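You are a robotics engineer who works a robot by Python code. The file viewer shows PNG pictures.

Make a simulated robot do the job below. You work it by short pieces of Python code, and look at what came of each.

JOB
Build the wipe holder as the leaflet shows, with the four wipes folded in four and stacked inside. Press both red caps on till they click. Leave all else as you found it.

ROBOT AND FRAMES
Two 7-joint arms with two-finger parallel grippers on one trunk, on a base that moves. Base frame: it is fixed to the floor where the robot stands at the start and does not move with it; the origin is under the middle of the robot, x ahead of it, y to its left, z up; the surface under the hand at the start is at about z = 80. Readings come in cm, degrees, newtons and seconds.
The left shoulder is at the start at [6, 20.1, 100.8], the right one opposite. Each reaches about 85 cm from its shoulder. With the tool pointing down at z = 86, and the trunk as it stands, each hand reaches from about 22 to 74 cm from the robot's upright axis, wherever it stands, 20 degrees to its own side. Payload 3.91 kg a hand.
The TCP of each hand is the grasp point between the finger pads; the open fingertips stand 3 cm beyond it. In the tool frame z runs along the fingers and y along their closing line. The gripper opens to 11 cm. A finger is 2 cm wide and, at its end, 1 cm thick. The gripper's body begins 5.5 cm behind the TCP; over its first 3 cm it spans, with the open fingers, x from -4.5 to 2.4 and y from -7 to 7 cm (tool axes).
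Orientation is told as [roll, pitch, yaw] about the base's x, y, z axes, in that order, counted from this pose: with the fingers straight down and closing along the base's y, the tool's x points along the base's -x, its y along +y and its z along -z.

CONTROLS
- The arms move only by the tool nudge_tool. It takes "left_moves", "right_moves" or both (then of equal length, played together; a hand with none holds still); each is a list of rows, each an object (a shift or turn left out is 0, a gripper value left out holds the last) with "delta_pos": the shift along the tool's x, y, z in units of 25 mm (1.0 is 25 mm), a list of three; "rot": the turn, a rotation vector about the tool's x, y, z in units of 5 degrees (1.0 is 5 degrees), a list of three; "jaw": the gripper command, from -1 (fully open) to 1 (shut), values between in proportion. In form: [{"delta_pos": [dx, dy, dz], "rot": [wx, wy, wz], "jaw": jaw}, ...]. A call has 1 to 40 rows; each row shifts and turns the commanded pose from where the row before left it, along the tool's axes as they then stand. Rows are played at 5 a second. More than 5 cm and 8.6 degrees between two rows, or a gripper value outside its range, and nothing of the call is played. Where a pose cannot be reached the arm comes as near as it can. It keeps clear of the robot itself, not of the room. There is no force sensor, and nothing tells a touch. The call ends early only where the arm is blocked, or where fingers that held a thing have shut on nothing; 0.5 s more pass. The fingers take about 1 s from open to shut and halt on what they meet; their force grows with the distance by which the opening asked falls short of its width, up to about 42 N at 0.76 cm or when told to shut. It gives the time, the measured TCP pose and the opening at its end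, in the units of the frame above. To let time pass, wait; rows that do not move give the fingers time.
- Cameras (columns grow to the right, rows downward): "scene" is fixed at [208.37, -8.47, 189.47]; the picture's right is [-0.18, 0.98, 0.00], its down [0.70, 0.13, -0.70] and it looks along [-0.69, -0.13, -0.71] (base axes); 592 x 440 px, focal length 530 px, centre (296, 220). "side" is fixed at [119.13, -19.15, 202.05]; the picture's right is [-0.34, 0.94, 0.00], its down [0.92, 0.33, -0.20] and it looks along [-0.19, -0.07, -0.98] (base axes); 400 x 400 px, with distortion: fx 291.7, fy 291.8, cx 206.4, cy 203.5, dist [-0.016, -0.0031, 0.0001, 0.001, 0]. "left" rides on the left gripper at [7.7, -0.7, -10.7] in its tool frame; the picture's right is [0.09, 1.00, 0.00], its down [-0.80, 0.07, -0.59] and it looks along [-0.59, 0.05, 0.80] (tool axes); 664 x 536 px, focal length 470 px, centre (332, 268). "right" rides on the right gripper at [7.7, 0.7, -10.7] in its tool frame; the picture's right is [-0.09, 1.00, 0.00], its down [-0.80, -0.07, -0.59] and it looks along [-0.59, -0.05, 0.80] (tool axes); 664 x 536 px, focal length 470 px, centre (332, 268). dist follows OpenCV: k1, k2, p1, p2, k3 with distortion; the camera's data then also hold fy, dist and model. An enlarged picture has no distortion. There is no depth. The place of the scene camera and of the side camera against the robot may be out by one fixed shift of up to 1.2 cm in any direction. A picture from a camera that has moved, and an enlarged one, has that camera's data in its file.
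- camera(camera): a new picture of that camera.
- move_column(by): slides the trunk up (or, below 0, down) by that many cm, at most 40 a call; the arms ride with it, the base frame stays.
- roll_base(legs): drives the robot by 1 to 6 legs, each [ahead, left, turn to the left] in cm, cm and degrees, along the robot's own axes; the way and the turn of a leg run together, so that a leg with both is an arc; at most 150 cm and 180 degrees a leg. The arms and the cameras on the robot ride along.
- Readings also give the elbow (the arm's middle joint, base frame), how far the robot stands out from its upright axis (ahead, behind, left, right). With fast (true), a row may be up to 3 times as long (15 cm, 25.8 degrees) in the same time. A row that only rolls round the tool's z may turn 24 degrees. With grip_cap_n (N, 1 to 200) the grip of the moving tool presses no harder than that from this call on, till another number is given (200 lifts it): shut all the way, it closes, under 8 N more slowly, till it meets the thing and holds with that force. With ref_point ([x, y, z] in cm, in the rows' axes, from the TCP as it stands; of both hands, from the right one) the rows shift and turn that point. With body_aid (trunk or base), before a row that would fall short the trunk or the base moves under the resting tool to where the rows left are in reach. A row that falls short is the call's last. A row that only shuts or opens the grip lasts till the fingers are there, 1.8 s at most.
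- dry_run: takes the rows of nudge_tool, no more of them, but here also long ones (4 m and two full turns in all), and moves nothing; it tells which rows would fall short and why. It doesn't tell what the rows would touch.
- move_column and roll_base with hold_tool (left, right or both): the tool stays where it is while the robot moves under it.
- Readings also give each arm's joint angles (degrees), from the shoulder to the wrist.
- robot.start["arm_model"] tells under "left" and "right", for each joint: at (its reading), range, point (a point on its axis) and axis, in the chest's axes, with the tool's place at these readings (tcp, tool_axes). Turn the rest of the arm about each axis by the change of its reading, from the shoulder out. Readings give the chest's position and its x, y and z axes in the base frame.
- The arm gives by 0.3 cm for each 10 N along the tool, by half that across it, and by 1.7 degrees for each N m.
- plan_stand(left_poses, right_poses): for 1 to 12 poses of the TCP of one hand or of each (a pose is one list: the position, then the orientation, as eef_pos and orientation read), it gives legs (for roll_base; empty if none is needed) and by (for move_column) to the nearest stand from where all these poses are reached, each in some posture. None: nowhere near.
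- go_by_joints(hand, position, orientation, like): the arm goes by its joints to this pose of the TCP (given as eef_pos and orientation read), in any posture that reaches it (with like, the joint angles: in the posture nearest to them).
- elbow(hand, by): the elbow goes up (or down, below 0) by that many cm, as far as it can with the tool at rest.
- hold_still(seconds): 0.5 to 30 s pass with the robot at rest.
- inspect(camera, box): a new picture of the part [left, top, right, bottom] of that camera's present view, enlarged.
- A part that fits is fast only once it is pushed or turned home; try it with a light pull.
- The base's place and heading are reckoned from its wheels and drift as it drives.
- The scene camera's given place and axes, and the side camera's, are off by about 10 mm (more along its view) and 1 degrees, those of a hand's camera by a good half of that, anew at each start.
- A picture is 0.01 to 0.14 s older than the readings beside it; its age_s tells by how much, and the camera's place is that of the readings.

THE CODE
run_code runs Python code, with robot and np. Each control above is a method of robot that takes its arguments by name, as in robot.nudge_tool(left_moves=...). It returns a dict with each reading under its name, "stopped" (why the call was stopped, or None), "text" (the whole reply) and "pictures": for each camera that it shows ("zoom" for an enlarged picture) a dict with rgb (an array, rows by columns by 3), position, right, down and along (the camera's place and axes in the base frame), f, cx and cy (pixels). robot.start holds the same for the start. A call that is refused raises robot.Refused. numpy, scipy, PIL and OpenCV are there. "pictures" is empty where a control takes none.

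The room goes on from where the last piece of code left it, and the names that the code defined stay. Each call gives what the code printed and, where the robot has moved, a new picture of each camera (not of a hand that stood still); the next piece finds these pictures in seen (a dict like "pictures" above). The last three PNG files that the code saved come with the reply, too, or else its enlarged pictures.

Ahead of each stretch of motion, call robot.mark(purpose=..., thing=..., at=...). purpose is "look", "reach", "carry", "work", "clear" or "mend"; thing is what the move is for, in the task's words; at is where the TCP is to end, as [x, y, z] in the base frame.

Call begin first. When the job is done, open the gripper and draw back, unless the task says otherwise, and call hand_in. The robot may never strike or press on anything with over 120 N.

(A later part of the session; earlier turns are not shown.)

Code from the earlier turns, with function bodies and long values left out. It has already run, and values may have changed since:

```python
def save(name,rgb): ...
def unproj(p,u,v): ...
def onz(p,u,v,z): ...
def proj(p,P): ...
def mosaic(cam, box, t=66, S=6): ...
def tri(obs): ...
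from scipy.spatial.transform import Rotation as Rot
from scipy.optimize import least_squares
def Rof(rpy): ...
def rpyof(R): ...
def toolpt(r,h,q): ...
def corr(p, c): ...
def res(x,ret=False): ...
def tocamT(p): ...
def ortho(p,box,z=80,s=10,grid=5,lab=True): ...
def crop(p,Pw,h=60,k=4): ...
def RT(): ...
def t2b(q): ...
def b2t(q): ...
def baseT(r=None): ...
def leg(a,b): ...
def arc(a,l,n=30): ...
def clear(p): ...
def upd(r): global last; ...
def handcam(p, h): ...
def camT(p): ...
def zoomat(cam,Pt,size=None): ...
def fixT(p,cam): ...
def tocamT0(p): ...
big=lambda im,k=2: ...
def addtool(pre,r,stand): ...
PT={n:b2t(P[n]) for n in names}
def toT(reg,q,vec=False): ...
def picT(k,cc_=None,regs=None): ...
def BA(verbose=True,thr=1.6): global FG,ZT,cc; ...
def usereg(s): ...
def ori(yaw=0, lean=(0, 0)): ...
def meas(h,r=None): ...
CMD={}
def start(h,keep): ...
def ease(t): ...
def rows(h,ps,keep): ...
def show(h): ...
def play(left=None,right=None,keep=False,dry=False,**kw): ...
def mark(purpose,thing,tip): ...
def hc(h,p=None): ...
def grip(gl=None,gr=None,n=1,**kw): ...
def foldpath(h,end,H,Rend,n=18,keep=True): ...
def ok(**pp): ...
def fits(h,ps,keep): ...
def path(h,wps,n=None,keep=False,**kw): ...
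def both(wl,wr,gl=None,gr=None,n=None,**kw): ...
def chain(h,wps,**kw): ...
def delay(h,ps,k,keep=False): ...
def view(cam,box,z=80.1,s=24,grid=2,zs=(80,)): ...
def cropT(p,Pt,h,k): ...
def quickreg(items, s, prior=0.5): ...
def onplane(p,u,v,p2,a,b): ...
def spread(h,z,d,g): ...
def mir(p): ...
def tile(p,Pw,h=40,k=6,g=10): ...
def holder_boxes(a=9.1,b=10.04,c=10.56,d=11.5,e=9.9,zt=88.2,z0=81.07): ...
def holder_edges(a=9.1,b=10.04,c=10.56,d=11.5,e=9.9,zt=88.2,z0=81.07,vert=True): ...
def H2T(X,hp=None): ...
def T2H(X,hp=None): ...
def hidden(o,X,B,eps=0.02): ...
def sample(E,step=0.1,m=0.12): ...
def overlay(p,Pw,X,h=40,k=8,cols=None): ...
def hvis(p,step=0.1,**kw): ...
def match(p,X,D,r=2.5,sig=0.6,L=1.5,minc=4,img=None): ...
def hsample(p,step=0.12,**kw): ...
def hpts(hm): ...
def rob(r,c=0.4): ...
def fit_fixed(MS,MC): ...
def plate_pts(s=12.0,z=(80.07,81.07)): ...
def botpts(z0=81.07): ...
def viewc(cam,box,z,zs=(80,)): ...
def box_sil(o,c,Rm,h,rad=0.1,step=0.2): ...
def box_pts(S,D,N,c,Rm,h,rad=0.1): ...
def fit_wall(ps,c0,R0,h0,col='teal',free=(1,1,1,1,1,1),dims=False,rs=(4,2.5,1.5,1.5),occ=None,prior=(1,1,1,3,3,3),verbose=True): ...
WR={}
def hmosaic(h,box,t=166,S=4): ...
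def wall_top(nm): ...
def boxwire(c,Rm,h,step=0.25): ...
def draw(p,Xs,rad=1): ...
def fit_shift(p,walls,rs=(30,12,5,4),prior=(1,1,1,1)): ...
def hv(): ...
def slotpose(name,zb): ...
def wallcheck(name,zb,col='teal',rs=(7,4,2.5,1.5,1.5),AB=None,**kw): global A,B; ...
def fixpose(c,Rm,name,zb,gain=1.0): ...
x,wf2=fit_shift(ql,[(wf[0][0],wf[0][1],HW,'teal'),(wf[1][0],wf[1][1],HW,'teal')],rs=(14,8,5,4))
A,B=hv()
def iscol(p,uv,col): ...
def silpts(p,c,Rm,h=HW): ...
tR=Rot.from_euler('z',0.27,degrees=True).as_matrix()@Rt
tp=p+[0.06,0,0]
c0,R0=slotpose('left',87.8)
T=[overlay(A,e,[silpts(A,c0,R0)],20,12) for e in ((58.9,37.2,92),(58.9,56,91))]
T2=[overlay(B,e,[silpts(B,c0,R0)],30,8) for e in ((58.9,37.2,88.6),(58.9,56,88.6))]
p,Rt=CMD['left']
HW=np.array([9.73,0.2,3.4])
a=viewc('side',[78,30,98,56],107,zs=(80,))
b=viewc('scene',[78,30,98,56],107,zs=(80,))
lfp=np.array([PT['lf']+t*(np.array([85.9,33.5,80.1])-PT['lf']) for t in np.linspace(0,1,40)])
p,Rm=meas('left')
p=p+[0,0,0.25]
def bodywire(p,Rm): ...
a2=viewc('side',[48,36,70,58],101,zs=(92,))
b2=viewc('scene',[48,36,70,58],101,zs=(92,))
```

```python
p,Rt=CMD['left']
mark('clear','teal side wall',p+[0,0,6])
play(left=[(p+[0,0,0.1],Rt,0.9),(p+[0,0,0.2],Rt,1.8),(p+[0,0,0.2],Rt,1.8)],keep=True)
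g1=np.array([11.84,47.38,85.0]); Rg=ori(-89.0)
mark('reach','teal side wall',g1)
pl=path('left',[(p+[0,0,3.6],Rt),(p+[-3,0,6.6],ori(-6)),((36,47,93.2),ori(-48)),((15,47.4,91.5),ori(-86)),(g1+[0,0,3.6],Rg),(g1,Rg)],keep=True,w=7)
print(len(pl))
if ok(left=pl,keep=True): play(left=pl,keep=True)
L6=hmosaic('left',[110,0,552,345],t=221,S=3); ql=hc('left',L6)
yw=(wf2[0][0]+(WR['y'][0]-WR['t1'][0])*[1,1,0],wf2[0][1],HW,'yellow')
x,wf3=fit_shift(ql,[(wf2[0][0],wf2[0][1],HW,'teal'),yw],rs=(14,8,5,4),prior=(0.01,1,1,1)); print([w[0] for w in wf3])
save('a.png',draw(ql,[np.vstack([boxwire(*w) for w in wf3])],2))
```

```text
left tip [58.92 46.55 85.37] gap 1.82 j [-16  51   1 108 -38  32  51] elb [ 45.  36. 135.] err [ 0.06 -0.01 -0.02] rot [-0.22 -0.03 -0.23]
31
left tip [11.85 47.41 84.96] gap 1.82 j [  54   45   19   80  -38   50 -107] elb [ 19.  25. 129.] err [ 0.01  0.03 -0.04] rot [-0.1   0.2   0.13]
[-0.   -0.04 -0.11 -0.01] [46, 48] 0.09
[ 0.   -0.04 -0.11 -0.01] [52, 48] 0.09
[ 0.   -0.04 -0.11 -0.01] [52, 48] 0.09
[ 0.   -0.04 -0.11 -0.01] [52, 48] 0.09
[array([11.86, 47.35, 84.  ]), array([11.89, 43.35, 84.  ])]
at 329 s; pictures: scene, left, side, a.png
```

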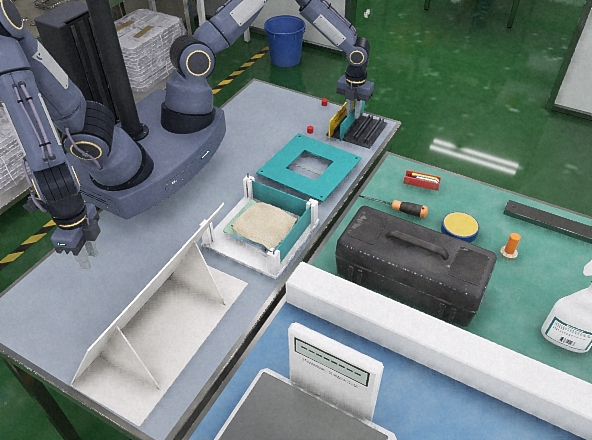

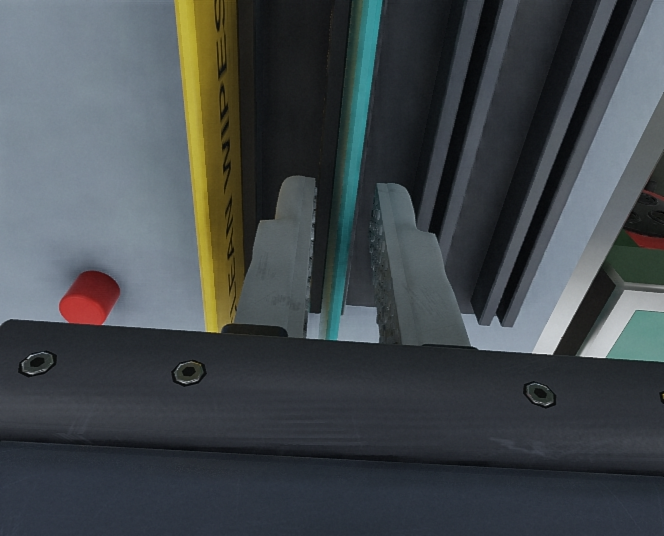

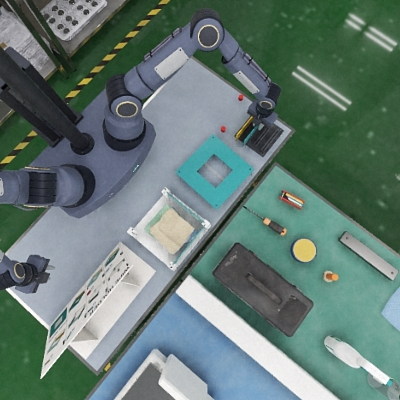

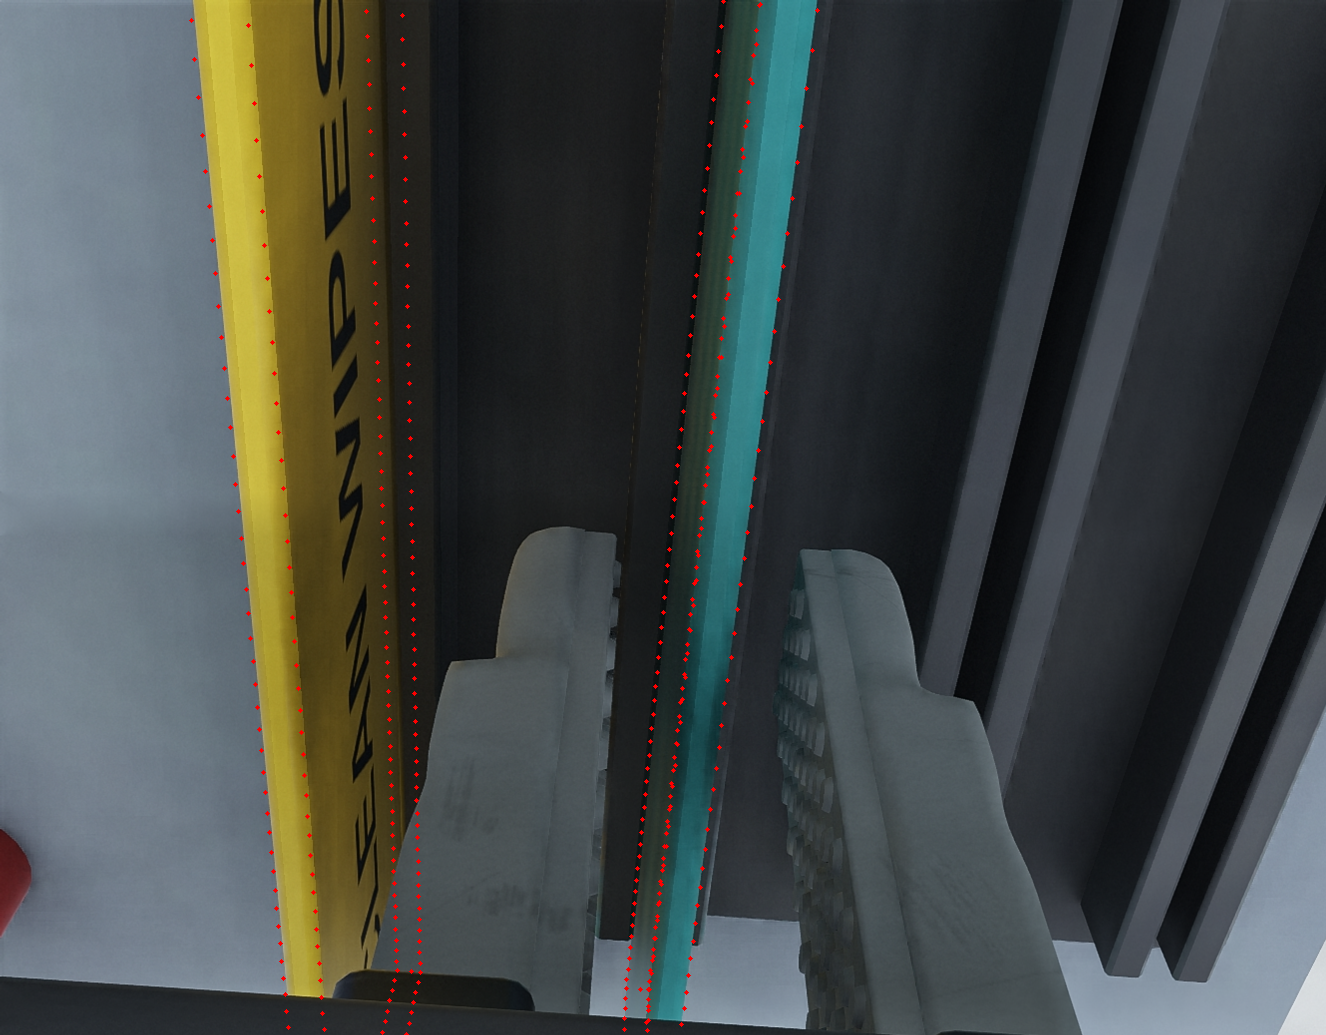

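```python
grip(gl=0)
SR=H2T([10.305,0,0])+[-0.03,-0.06,0]; mark('carry','teal side wall',(SR[0],SR[1],85.3))
p,Rg=CMD['left']; Rs=ori(-0.05)
pl=path('left',[(p+[0,0,3.2],Rg),(p+[1.5,0,7.6],Rg),((24,47.2,95.2),ori(-72)),((60,46.7,95.7),ori(-8)),((74,46.6,95.3),Rs),((SR[0]-0.3,SR[1],94.4),Rs),((SR[0],SR[1],92.7),Rs)],keep=True,w=7)
print(len(pl),max(q[0][0] for q in pl))
if ok(left=pl,keep=True): play(left=pl,keep=True)
def hv():
    return viewc('side',[55,33,86,60],96,zs=(81,)),viewc('scene',[55,33,86,60],96,zs=(81,))
c,Rm=wallcheck('right',88.7); save('b.png',B['rgb']); save('c.png',A['rgb'])
```

```text
left tip [11.87 47.41 84.95] gap 0.32 j [  54   45   19   79  -38   50 -107] elb [ 19.  25. 129.] err [ 0.03  0.03 -0.05] rot [-0.2   0.1   0.13]
39 79.47318968013214
left tip [79.51 46.57 92.72] gap 0.32 j [-35  61  12  82 -31  56  63] elb [ 56.  35. 134.] err [0.03 0.   0.02] rot [-0.   -0.1  -0.22]
x [0.006, 0.019, 0.008, 0.265, 0.017, -0.11, 0.0, -0.0, -0.0] sd [0.003, 0.003, 0.005, 0.03, 0.032, 0.018] n [90, 215] med 0.17
end -1 along 0.005 lateral 0.054 z 88.71
end 1 along 0.005 lateral 0.016 z 88.71
at 339 s; pictures: scene, left, side, a.png, b.png, c.png
```

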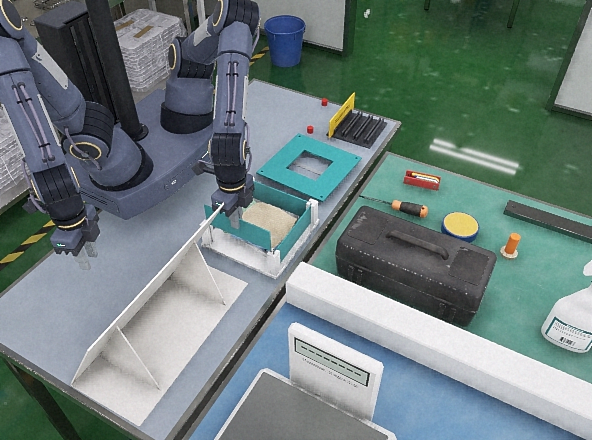

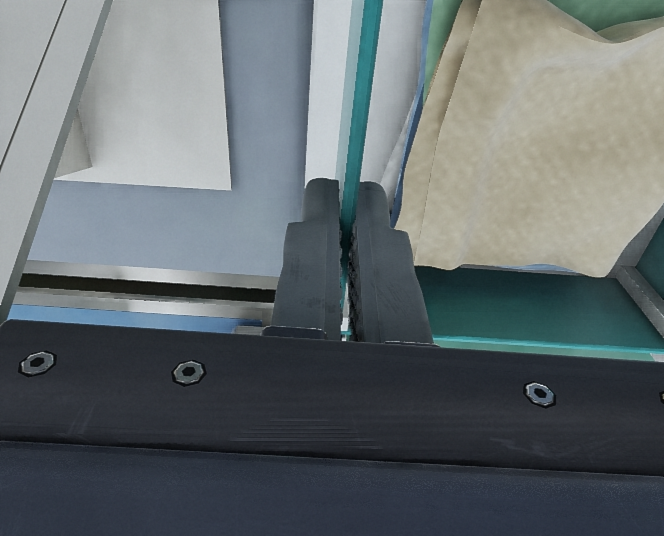

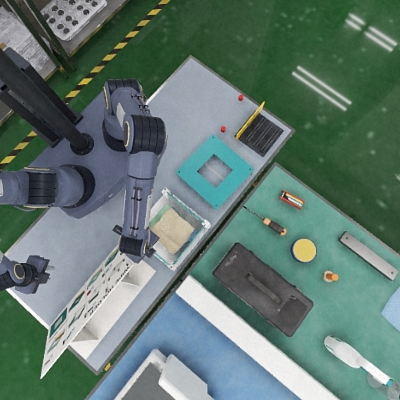

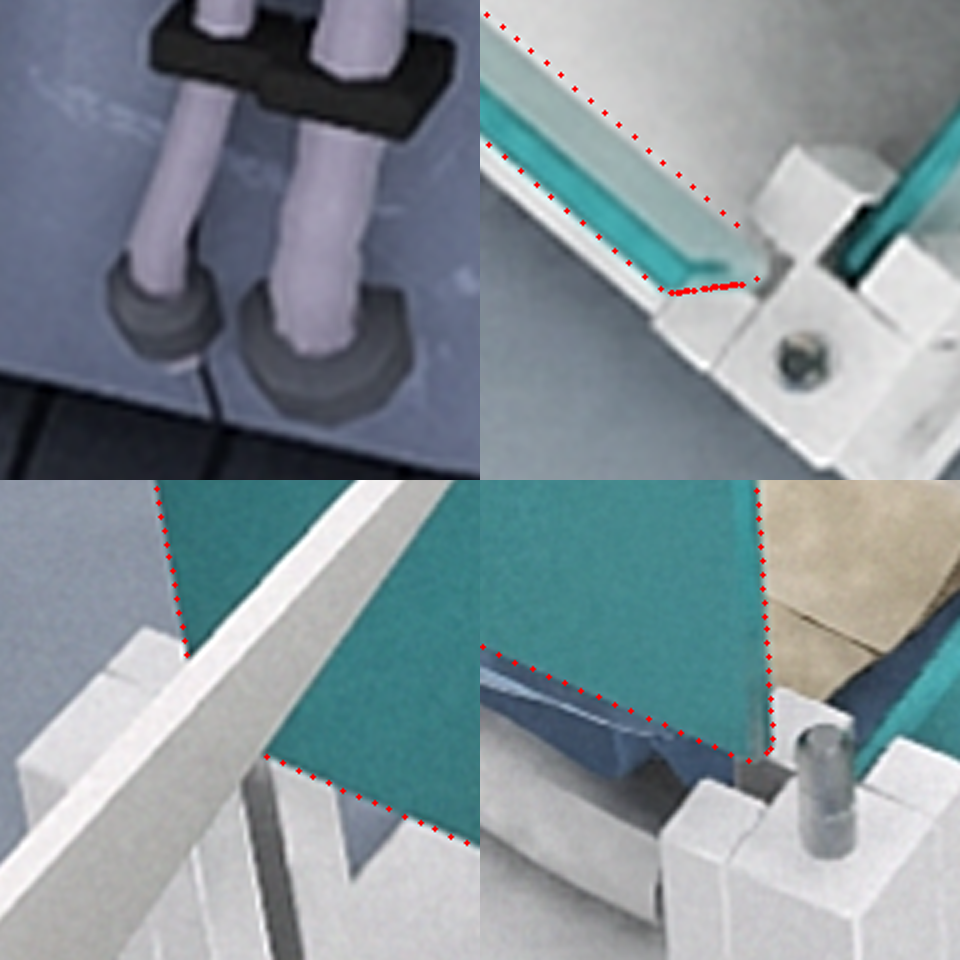

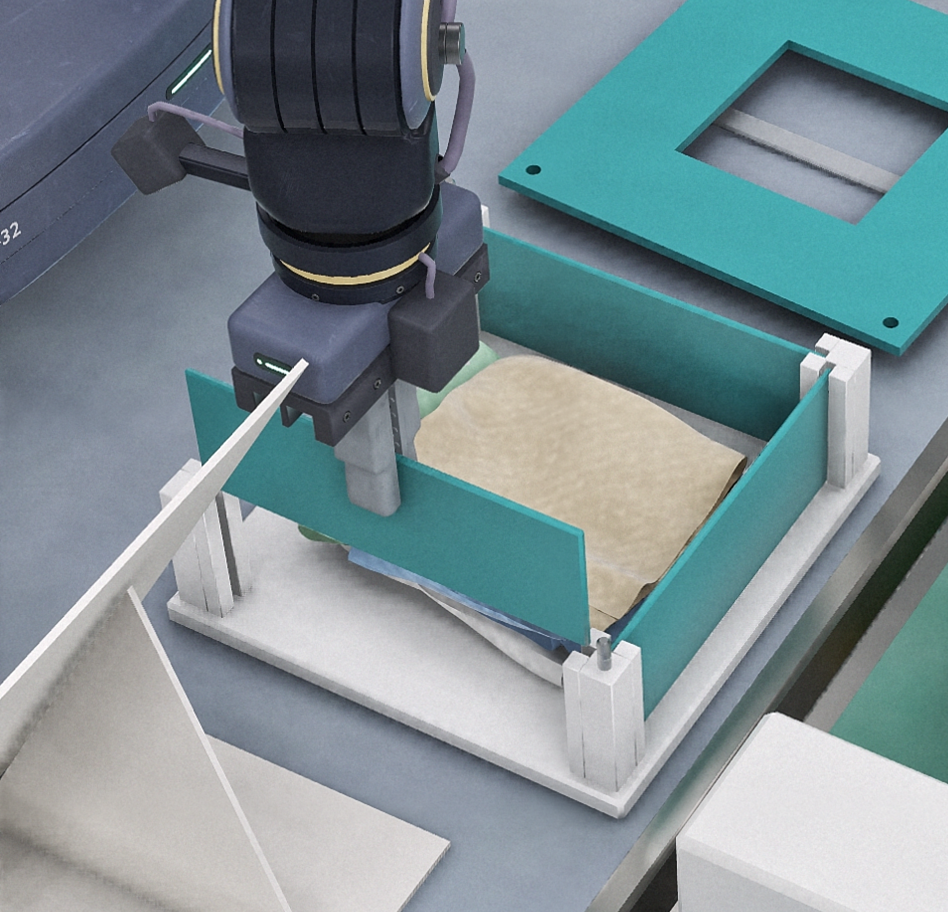

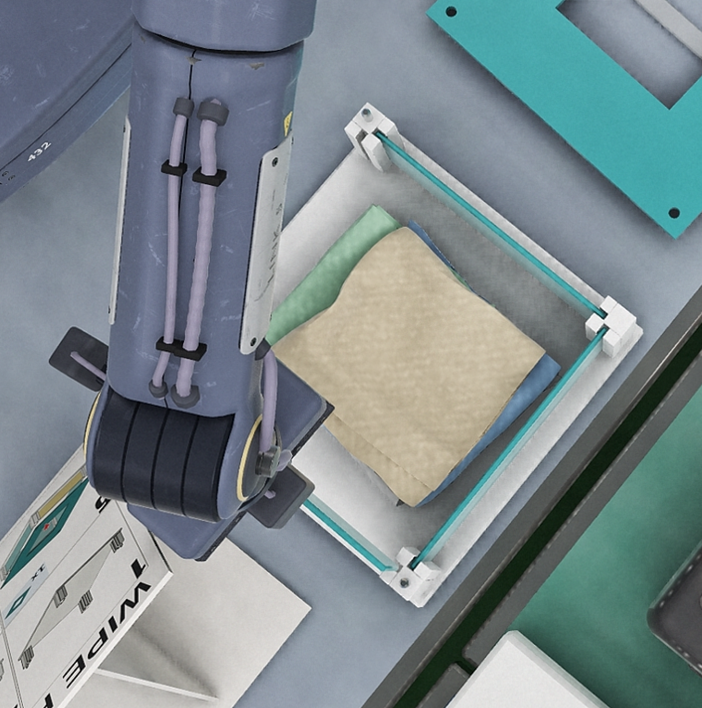

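```python
def linefit(p,P0,P1,z,r=(16,6,4),show=None):
    P0=np.array([*P0[:2],z],float); P1=np.array([*P1[:2],z],float)
    for rr in r:
        t=np.linspace(0,1,60); X=P0+(P1-P0)*t[:,None]; d=(P1-P0)/np.linalg.norm(P1-P0)
        uv,n,w=match(p,X,np.tile(d,(len(X),1)),r=rr,sig=1.2,minc=1.0,L=3)
        Q=np.array([onz(p,a,b,z) for a,b in uv]); nn=np.array([-d[1],d[0],0]); e=(Q-X)@nn
        sol=least_squares(lambda x:rob((x[0]+x[1]*t-e)/0.01,1.5)*w,[np.median(e[w>0]),0]); x=sol.x
        P0=P0+nn*x[0]; P1=P1+nn*(x[0]+x[1])
    d=P1-P0; print(P0.round(3).tolist(),P1.round(3).tolist(),'ang %.3f'%np.degrees(np.arctan2(d[1],d[0])),'n',int((w>0).sum()),'res %.4f'%(np.median(np.abs(sol.fun[w>0]))*0.01))
    return P0+(P1-P0)*t[:,None]
L8=hmosaic('left',[260,0,426,190],t=166,S=4); ql=hc('left',L8); print(ql['position'])
p,Rm=meas('left')
l1=linefit(ql,(81.2,42.3),(81.2,49),80.95,r=(20,6,4)); l2=linefit(ql,(79.32,40.5),(79.32,44),95.1); l3=linefit(ql,(79.72,41.3),(79.72,47),88.5)
save('a.png',draw(ql,[l1,l2,l3]))
```

```text
[ 80.49  39.1  106.44]
[81.326, 42.3, 80.95] [81.314, 49.0, 80.95] ang 90.099 n 60 res 0.0011
[79.4, 40.5, 95.1] [79.413, 44.0, 95.1] ang 89.796 n 60 res 0.0001
[79.815, 41.3, 88.5] [79.836, 47.0, 88.5] ang 89.796 n 60 res 0.0004
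at 339 s; pictures: a.png
```

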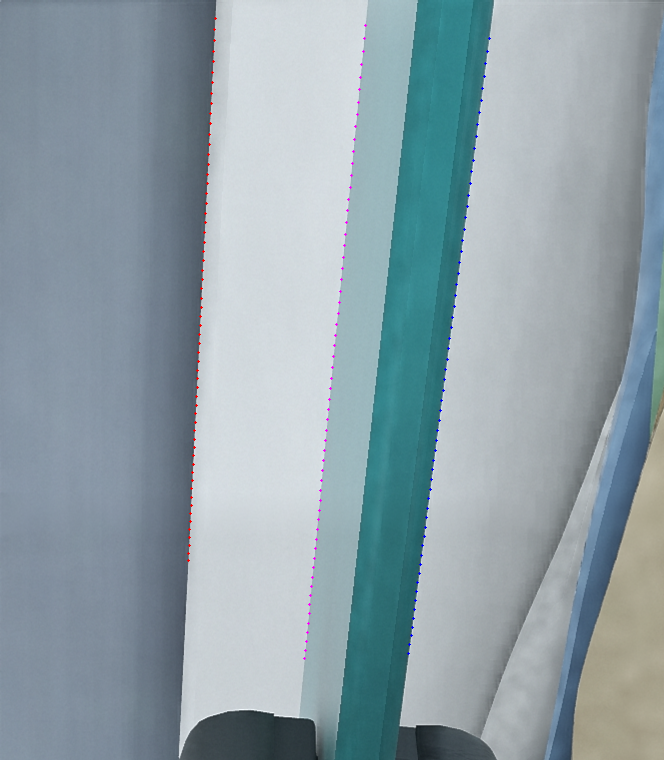

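```python
p,Rt=CMD['left']; tR=Rot.from_euler('z',0.25,degrees=True).as_matrix()@Rt; tp=p+[0.02,0,0]
mark('work','teal side wall',(tp[0],tp[1],85.2))
play(left=[(tp-[0,0,d],tR,0) for d in(0.1,0.25,0.4,0.65,0.95)],keep=True)
c,Rm=wallcheck('right',87.75,rs=(4,2,1.5,1.5))
```

```text
left tip [79.53 46.59 91.81] gap 0.32 j [-35  62  11  82 -31  55  64] elb [ 56.  35. 133.] err [0.04 0.02 0.06] rot [ 0.   -0.1   0.03]
x [0.021, 0.008, 0.055, 0.329, 0.068, 0.372, 0.0, -0.0, -0.0] sd [0.003, 0.003, 0.005, 0.032, 0.034, 0.019] n [69, 207] med 0.15
end -1 along 0.018 lateral -0.036 z 87.82
end 1 along 0.017 lateral 0.090 z 87.79
at 340 s; pictures: scene, left, side, a.png
```

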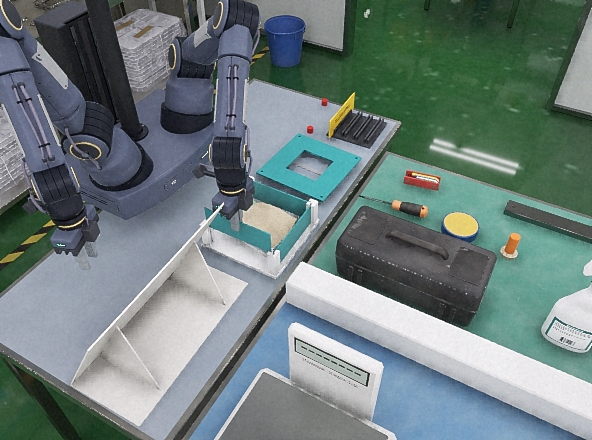

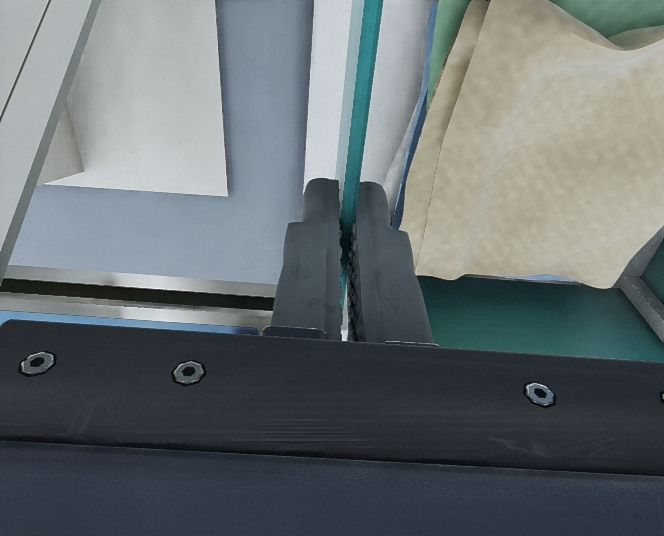

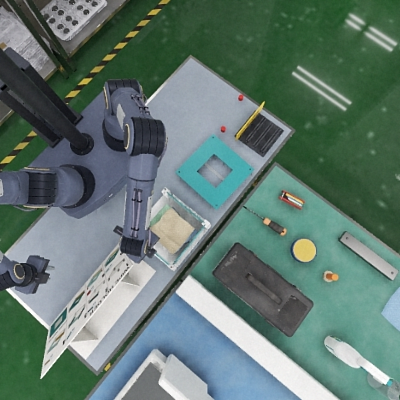

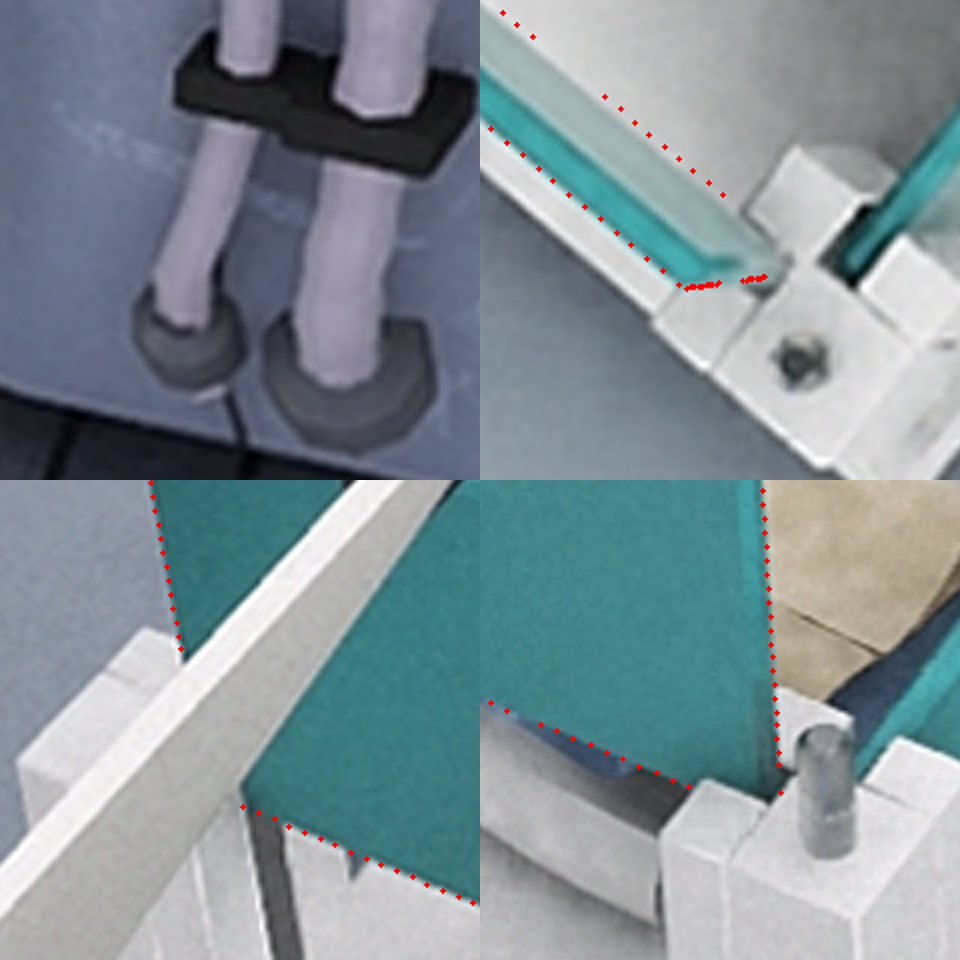

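```python
p,Rt=CMD['left']
play(left=path('left',[(p-[0,0,6.6],Rt)],keep=True,n=10),keep=True)
c,Rm=wallcheck('right',81.3,rs=(3,2,1.5,1.5)); save('b.png',B['rgb'])
```

```text
left tip [79.53 46.59 85.35] gap 0.32 j [-34  70  10  81 -34  48  66] elb [ 58.  37. 130.] err [0.04 0.03 0.2 ] rot [-0.1  -0.1   0.03]
x [-0.008, -0.062, 0.119, 0.36, 0.663, 0.698, -0.0, -0.0, -0.0] sd [0.012, 0.013, 0.019, 0.036, 0.155, 0.108] n [63, 143] med 0.15
end -1 along -0.046 lateral -0.160 z 81.53
end 1 along -0.049 lateral 0.078 z 81.31
at 342 s; pictures: scene, left, side, a.png, b.png
```

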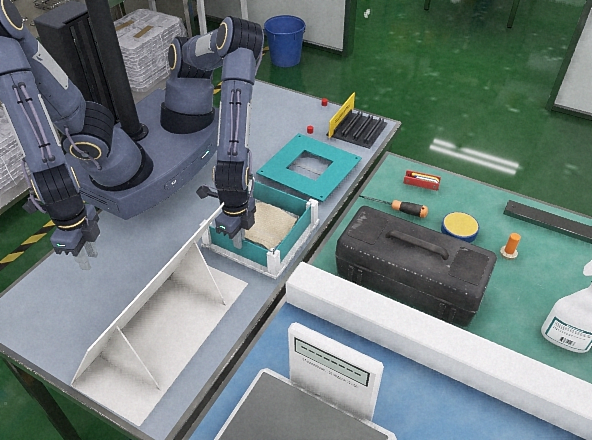

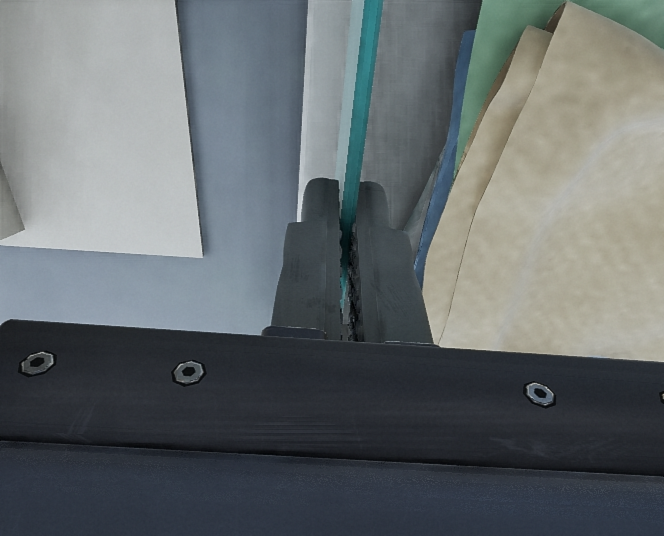

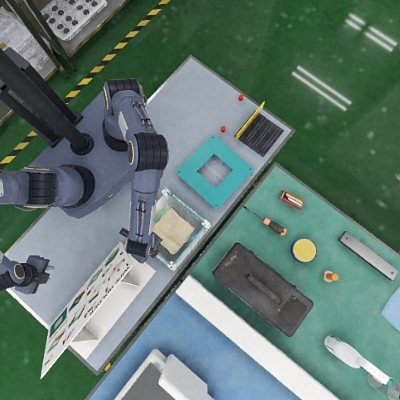

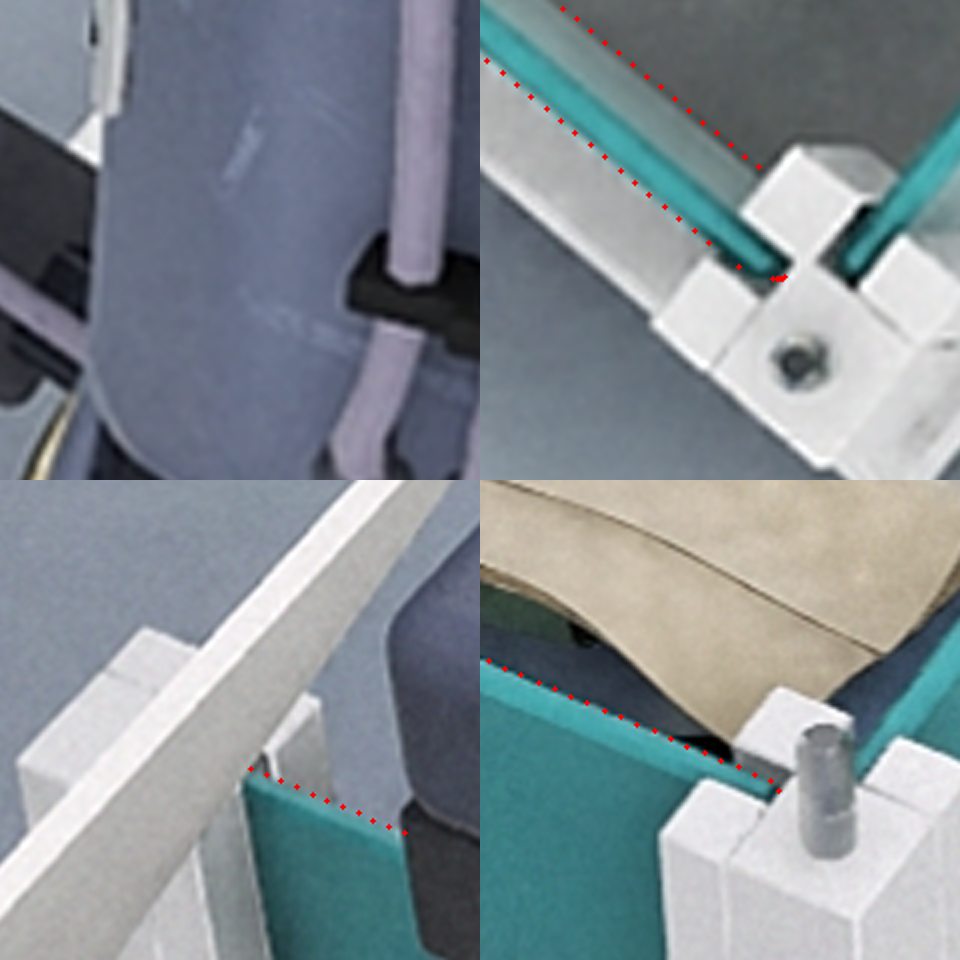

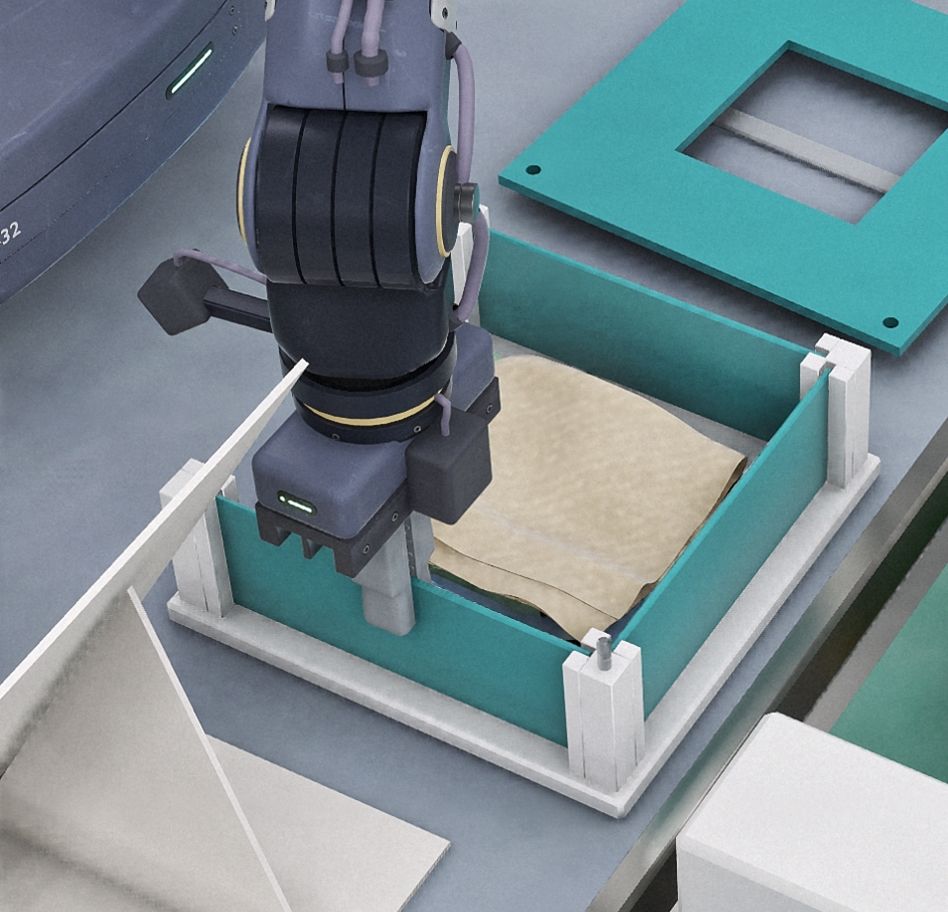

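```python
p,Rt=CMD['left']
mark('clear','teal side wall',p+[0,0,6])
play(left=[(p+[0,0,0.1],Rt,0.9),(p+[0,0,0.2],Rt,1.8),(p+[0,0,0.2],Rt,1.8)],keep=True)
g0=np.array([11.87,43.33,85.0]); Rg=ori(-89.05)
mark('reach','yellow wall',g0)
pl=path('left',[(p+[0,0,3.6],Rt),(p+[-3.5,0,6.6],Rt),((62,45.8,93.4),ori(-18)),((18,43.5,92),ori(-83)),(g0+[0,0,3.6],Rg),(g0,Rg)],keep=True,w=7,v=3.2)
print(len(pl))
if ok(left=pl,keep=True): play(left=pl,keep=True)
L6=hmosaic('left',[0,0,442,345],t=221,S=3); ql=hc('left',L6)
x,wf4=fit_shift(ql,[(wf3[1][0],wf3[1][1],HW,'yellow')],rs=(14,8,5,4),prior=(0.01,1,0.02,1)); print([w[0] for w in wf4])
save('a.png',draw(ql,[np.vstack([boxwire(*w) for w in wf4]),np.array([PT['cap2']])],2)); Lcap=ql
A,B=hv(); save('b.png',B['rgb'])
```

```text
left tip [79.56 46.52 85.34] gap 1.82 j [-34  70  10  81 -34  48  66] elb [ 58.  37. 130.] err [ 0.06 -0.04 -0.01] rot [-0.2  -0.    0.03]
37
left tip [11.93 43.3  84.97] gap 1.82 j [  60   41   22   87  -40   46 -107] elb [ 19.  22. 130.] err [ 0.06 -0.03 -0.03] rot [-0.1  -0.2  -0.02]
[-0.    0.02  0.    0.05] [50] 0.07
[-0.    0.02  0.    0.05] [50] 0.06
[-0.    0.02  0.    0.05] [50] 0.06
[-0.    0.02  0.    0.05] [50] 0.06
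[array([11.89, 43.38, 84.  ])]
at 352 s; pictures: scene, left, side, a.png, b.png
```

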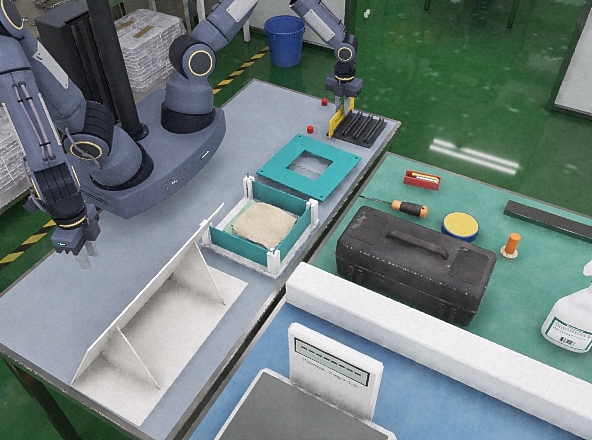

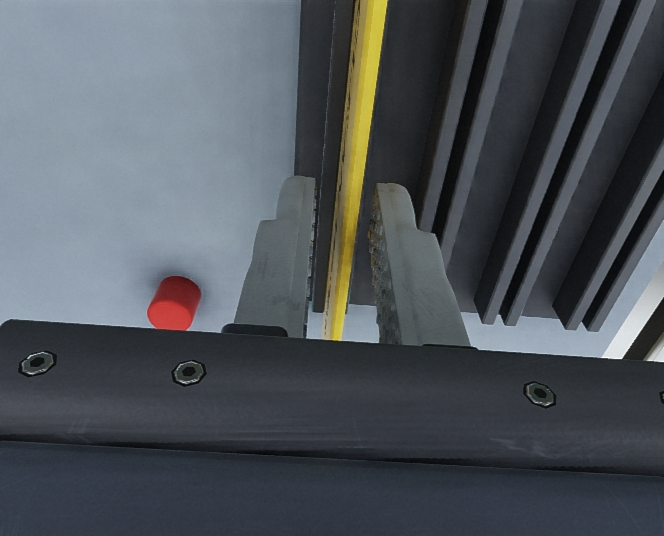

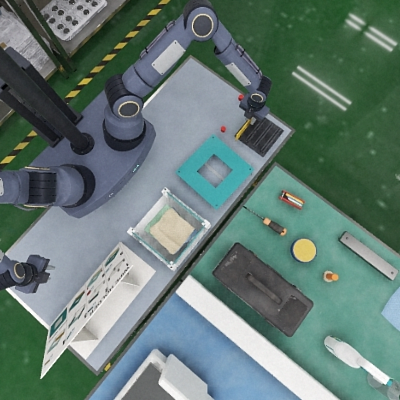

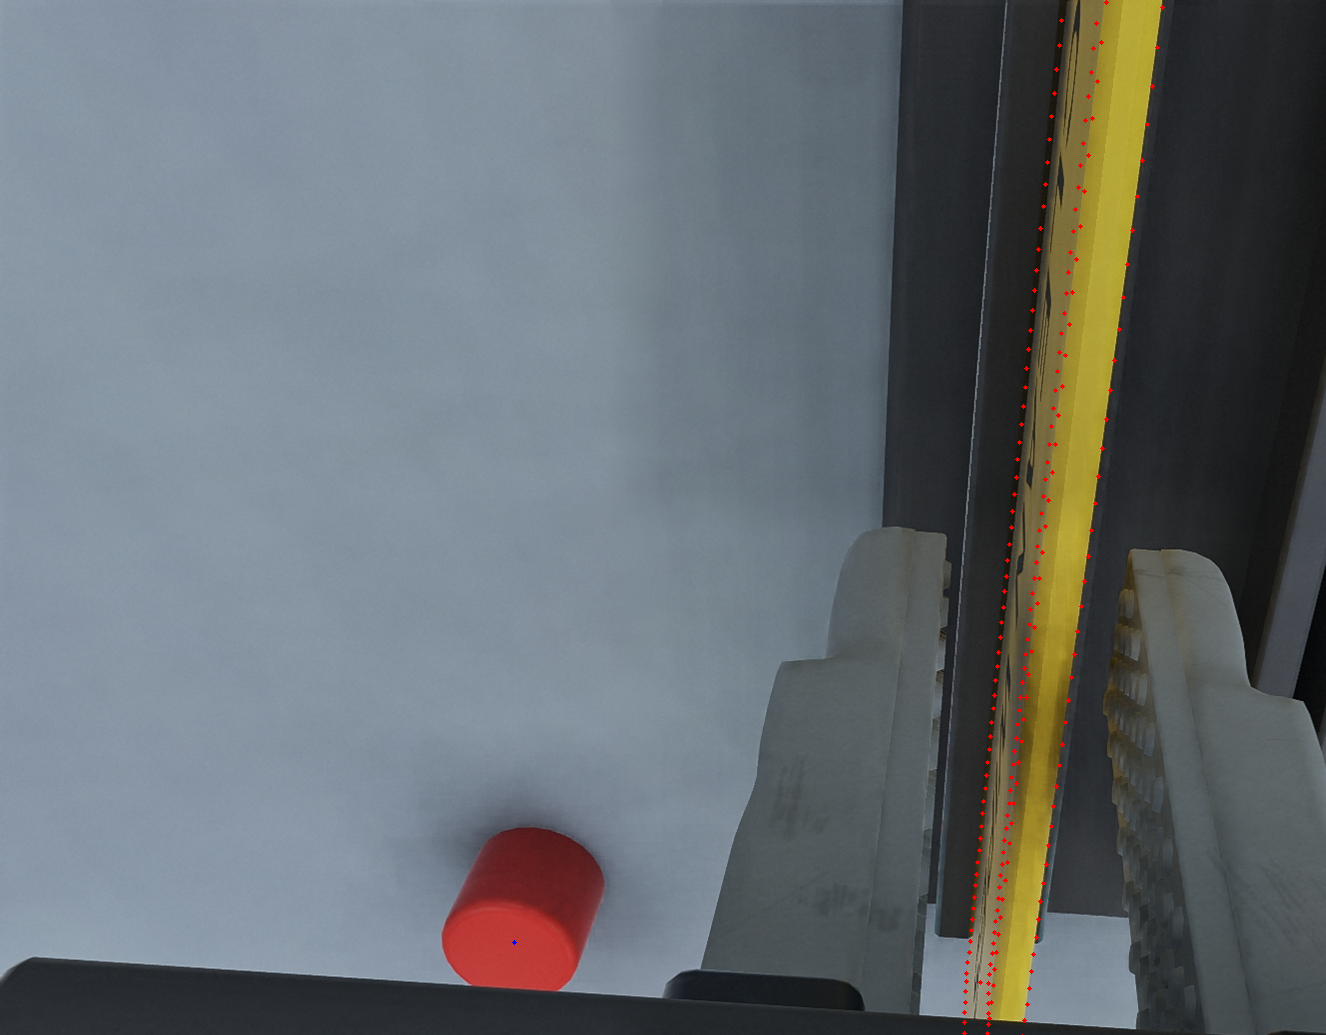

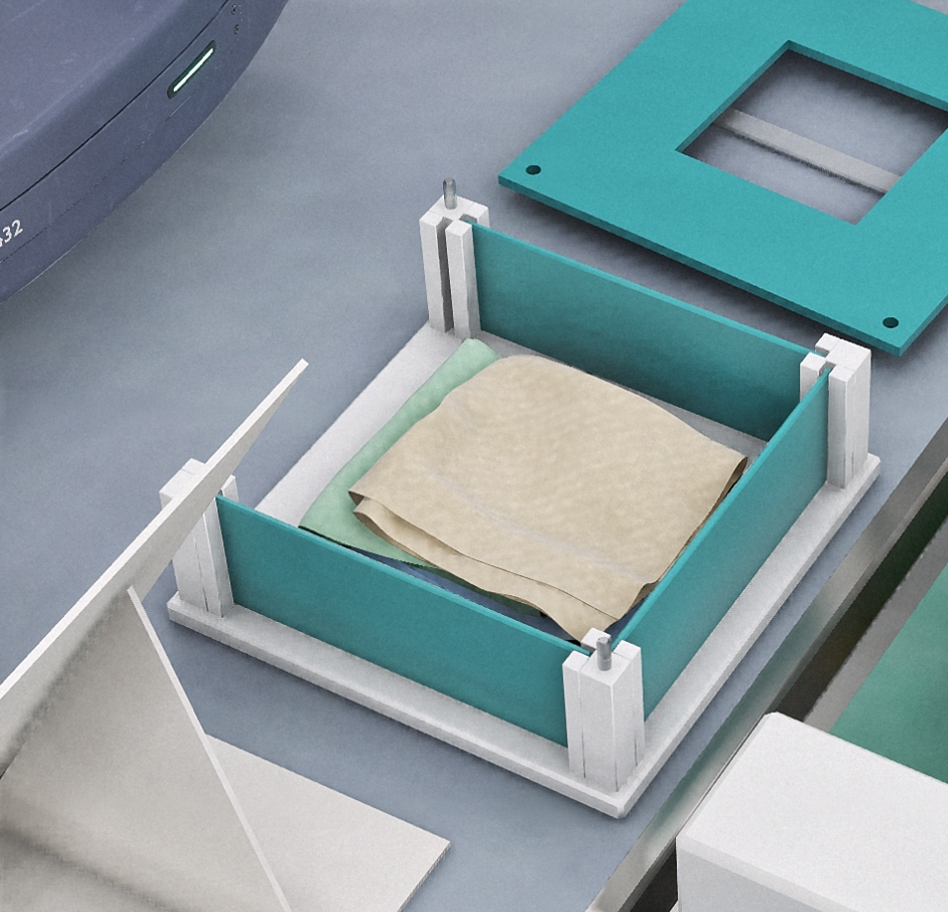

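```python
grip(gl=0)
SF=H2T([0,-10.305,0])+[-0.02,-0.02,0]; mark('carry','yellow wall',(SF[0],SF[1],85.3))
p,Rg=CMD['left']; Rs=ori(-89.9)
pl=path('left',[(p+[0,0,3.2],Rg),(p+[3,-0.2,7.3],Rg),((38,39.3,95.6),ori(-89.5)),((64.5,36.5,95.5),Rs),((SF[0],SF[1],94.7),Rs),((SF[0],SF[1],92.7),Rs)],keep=True)
print(len(pl))
if ok(left=pl,keep=True): play(left=pl,keep=True)
def hv():
    return viewc('side',[55,31,84,60],96,zs=(81,)),viewc('scene',[55,31,84,60],96,zs=(81,))
c,Rm=wallcheck('front',88.7,col='yellow'); save('b.png',B['rgb'])
L8=hmosaic('left',[260,0,426,190],t=166,S=4); ql=hc('left',L8); print(ql['position'])
l1=linefit(ql,(65,34.65),(71.5,34.65),80.95,r=(20,6,4)); l2=linefit(ql,(63.2,36.53),(66.5,36.53),95.1); l3=linefit(ql,(64,36.13),(69.5,36.13),88.5)
save('c.png',draw(ql,[l1,l2,l3]))
```

```text
left tip [11.93 43.32 84.99] gap 0.3 j [  60   41   22   87  -40   46 -107] elb [ 19.  22. 130.] err [ 0.06 -0.01 -0.01] rot [-0.1  -0.2  -0.02]
30
left tip [69.22 36.28 92.73] gap 0.29 j [-18  48  30 115 -52  49  -3] elb [ 45.  35. 136.] err [ 0.06 -0.04  0.03] rot [ 0.   -0.1  -0.07]
x [0.02, 0.014, -0.053, -0.452, 0.3, -0.058, -0.0, -0.0, -0.0] sd [0.003, 0.003, 0.005, 0.031, 0.035, 0.015] n [190, 168] med 0.18
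end -1 along 0.002 lateral -0.003 z 88.70
end 1 along 0.002 lateral -0.023 z 88.60
[ 61.69  35.32 106.44]
[65.0, 34.58, 80.95] [71.5, 34.59, 80.95] ang 0.091 n 60 res 0.0008
[63.2, 36.454, 95.1] [66.5, 36.463, 95.1] ang 0.167 n 60 res 0.0002
[64.0, 36.258, 88.5] [69.5, 36.269, 88.5] ang 0.114 n 48 res 0.0081
at 359 s; pictures: scene, left, side, a.png, b.png, c.png
```

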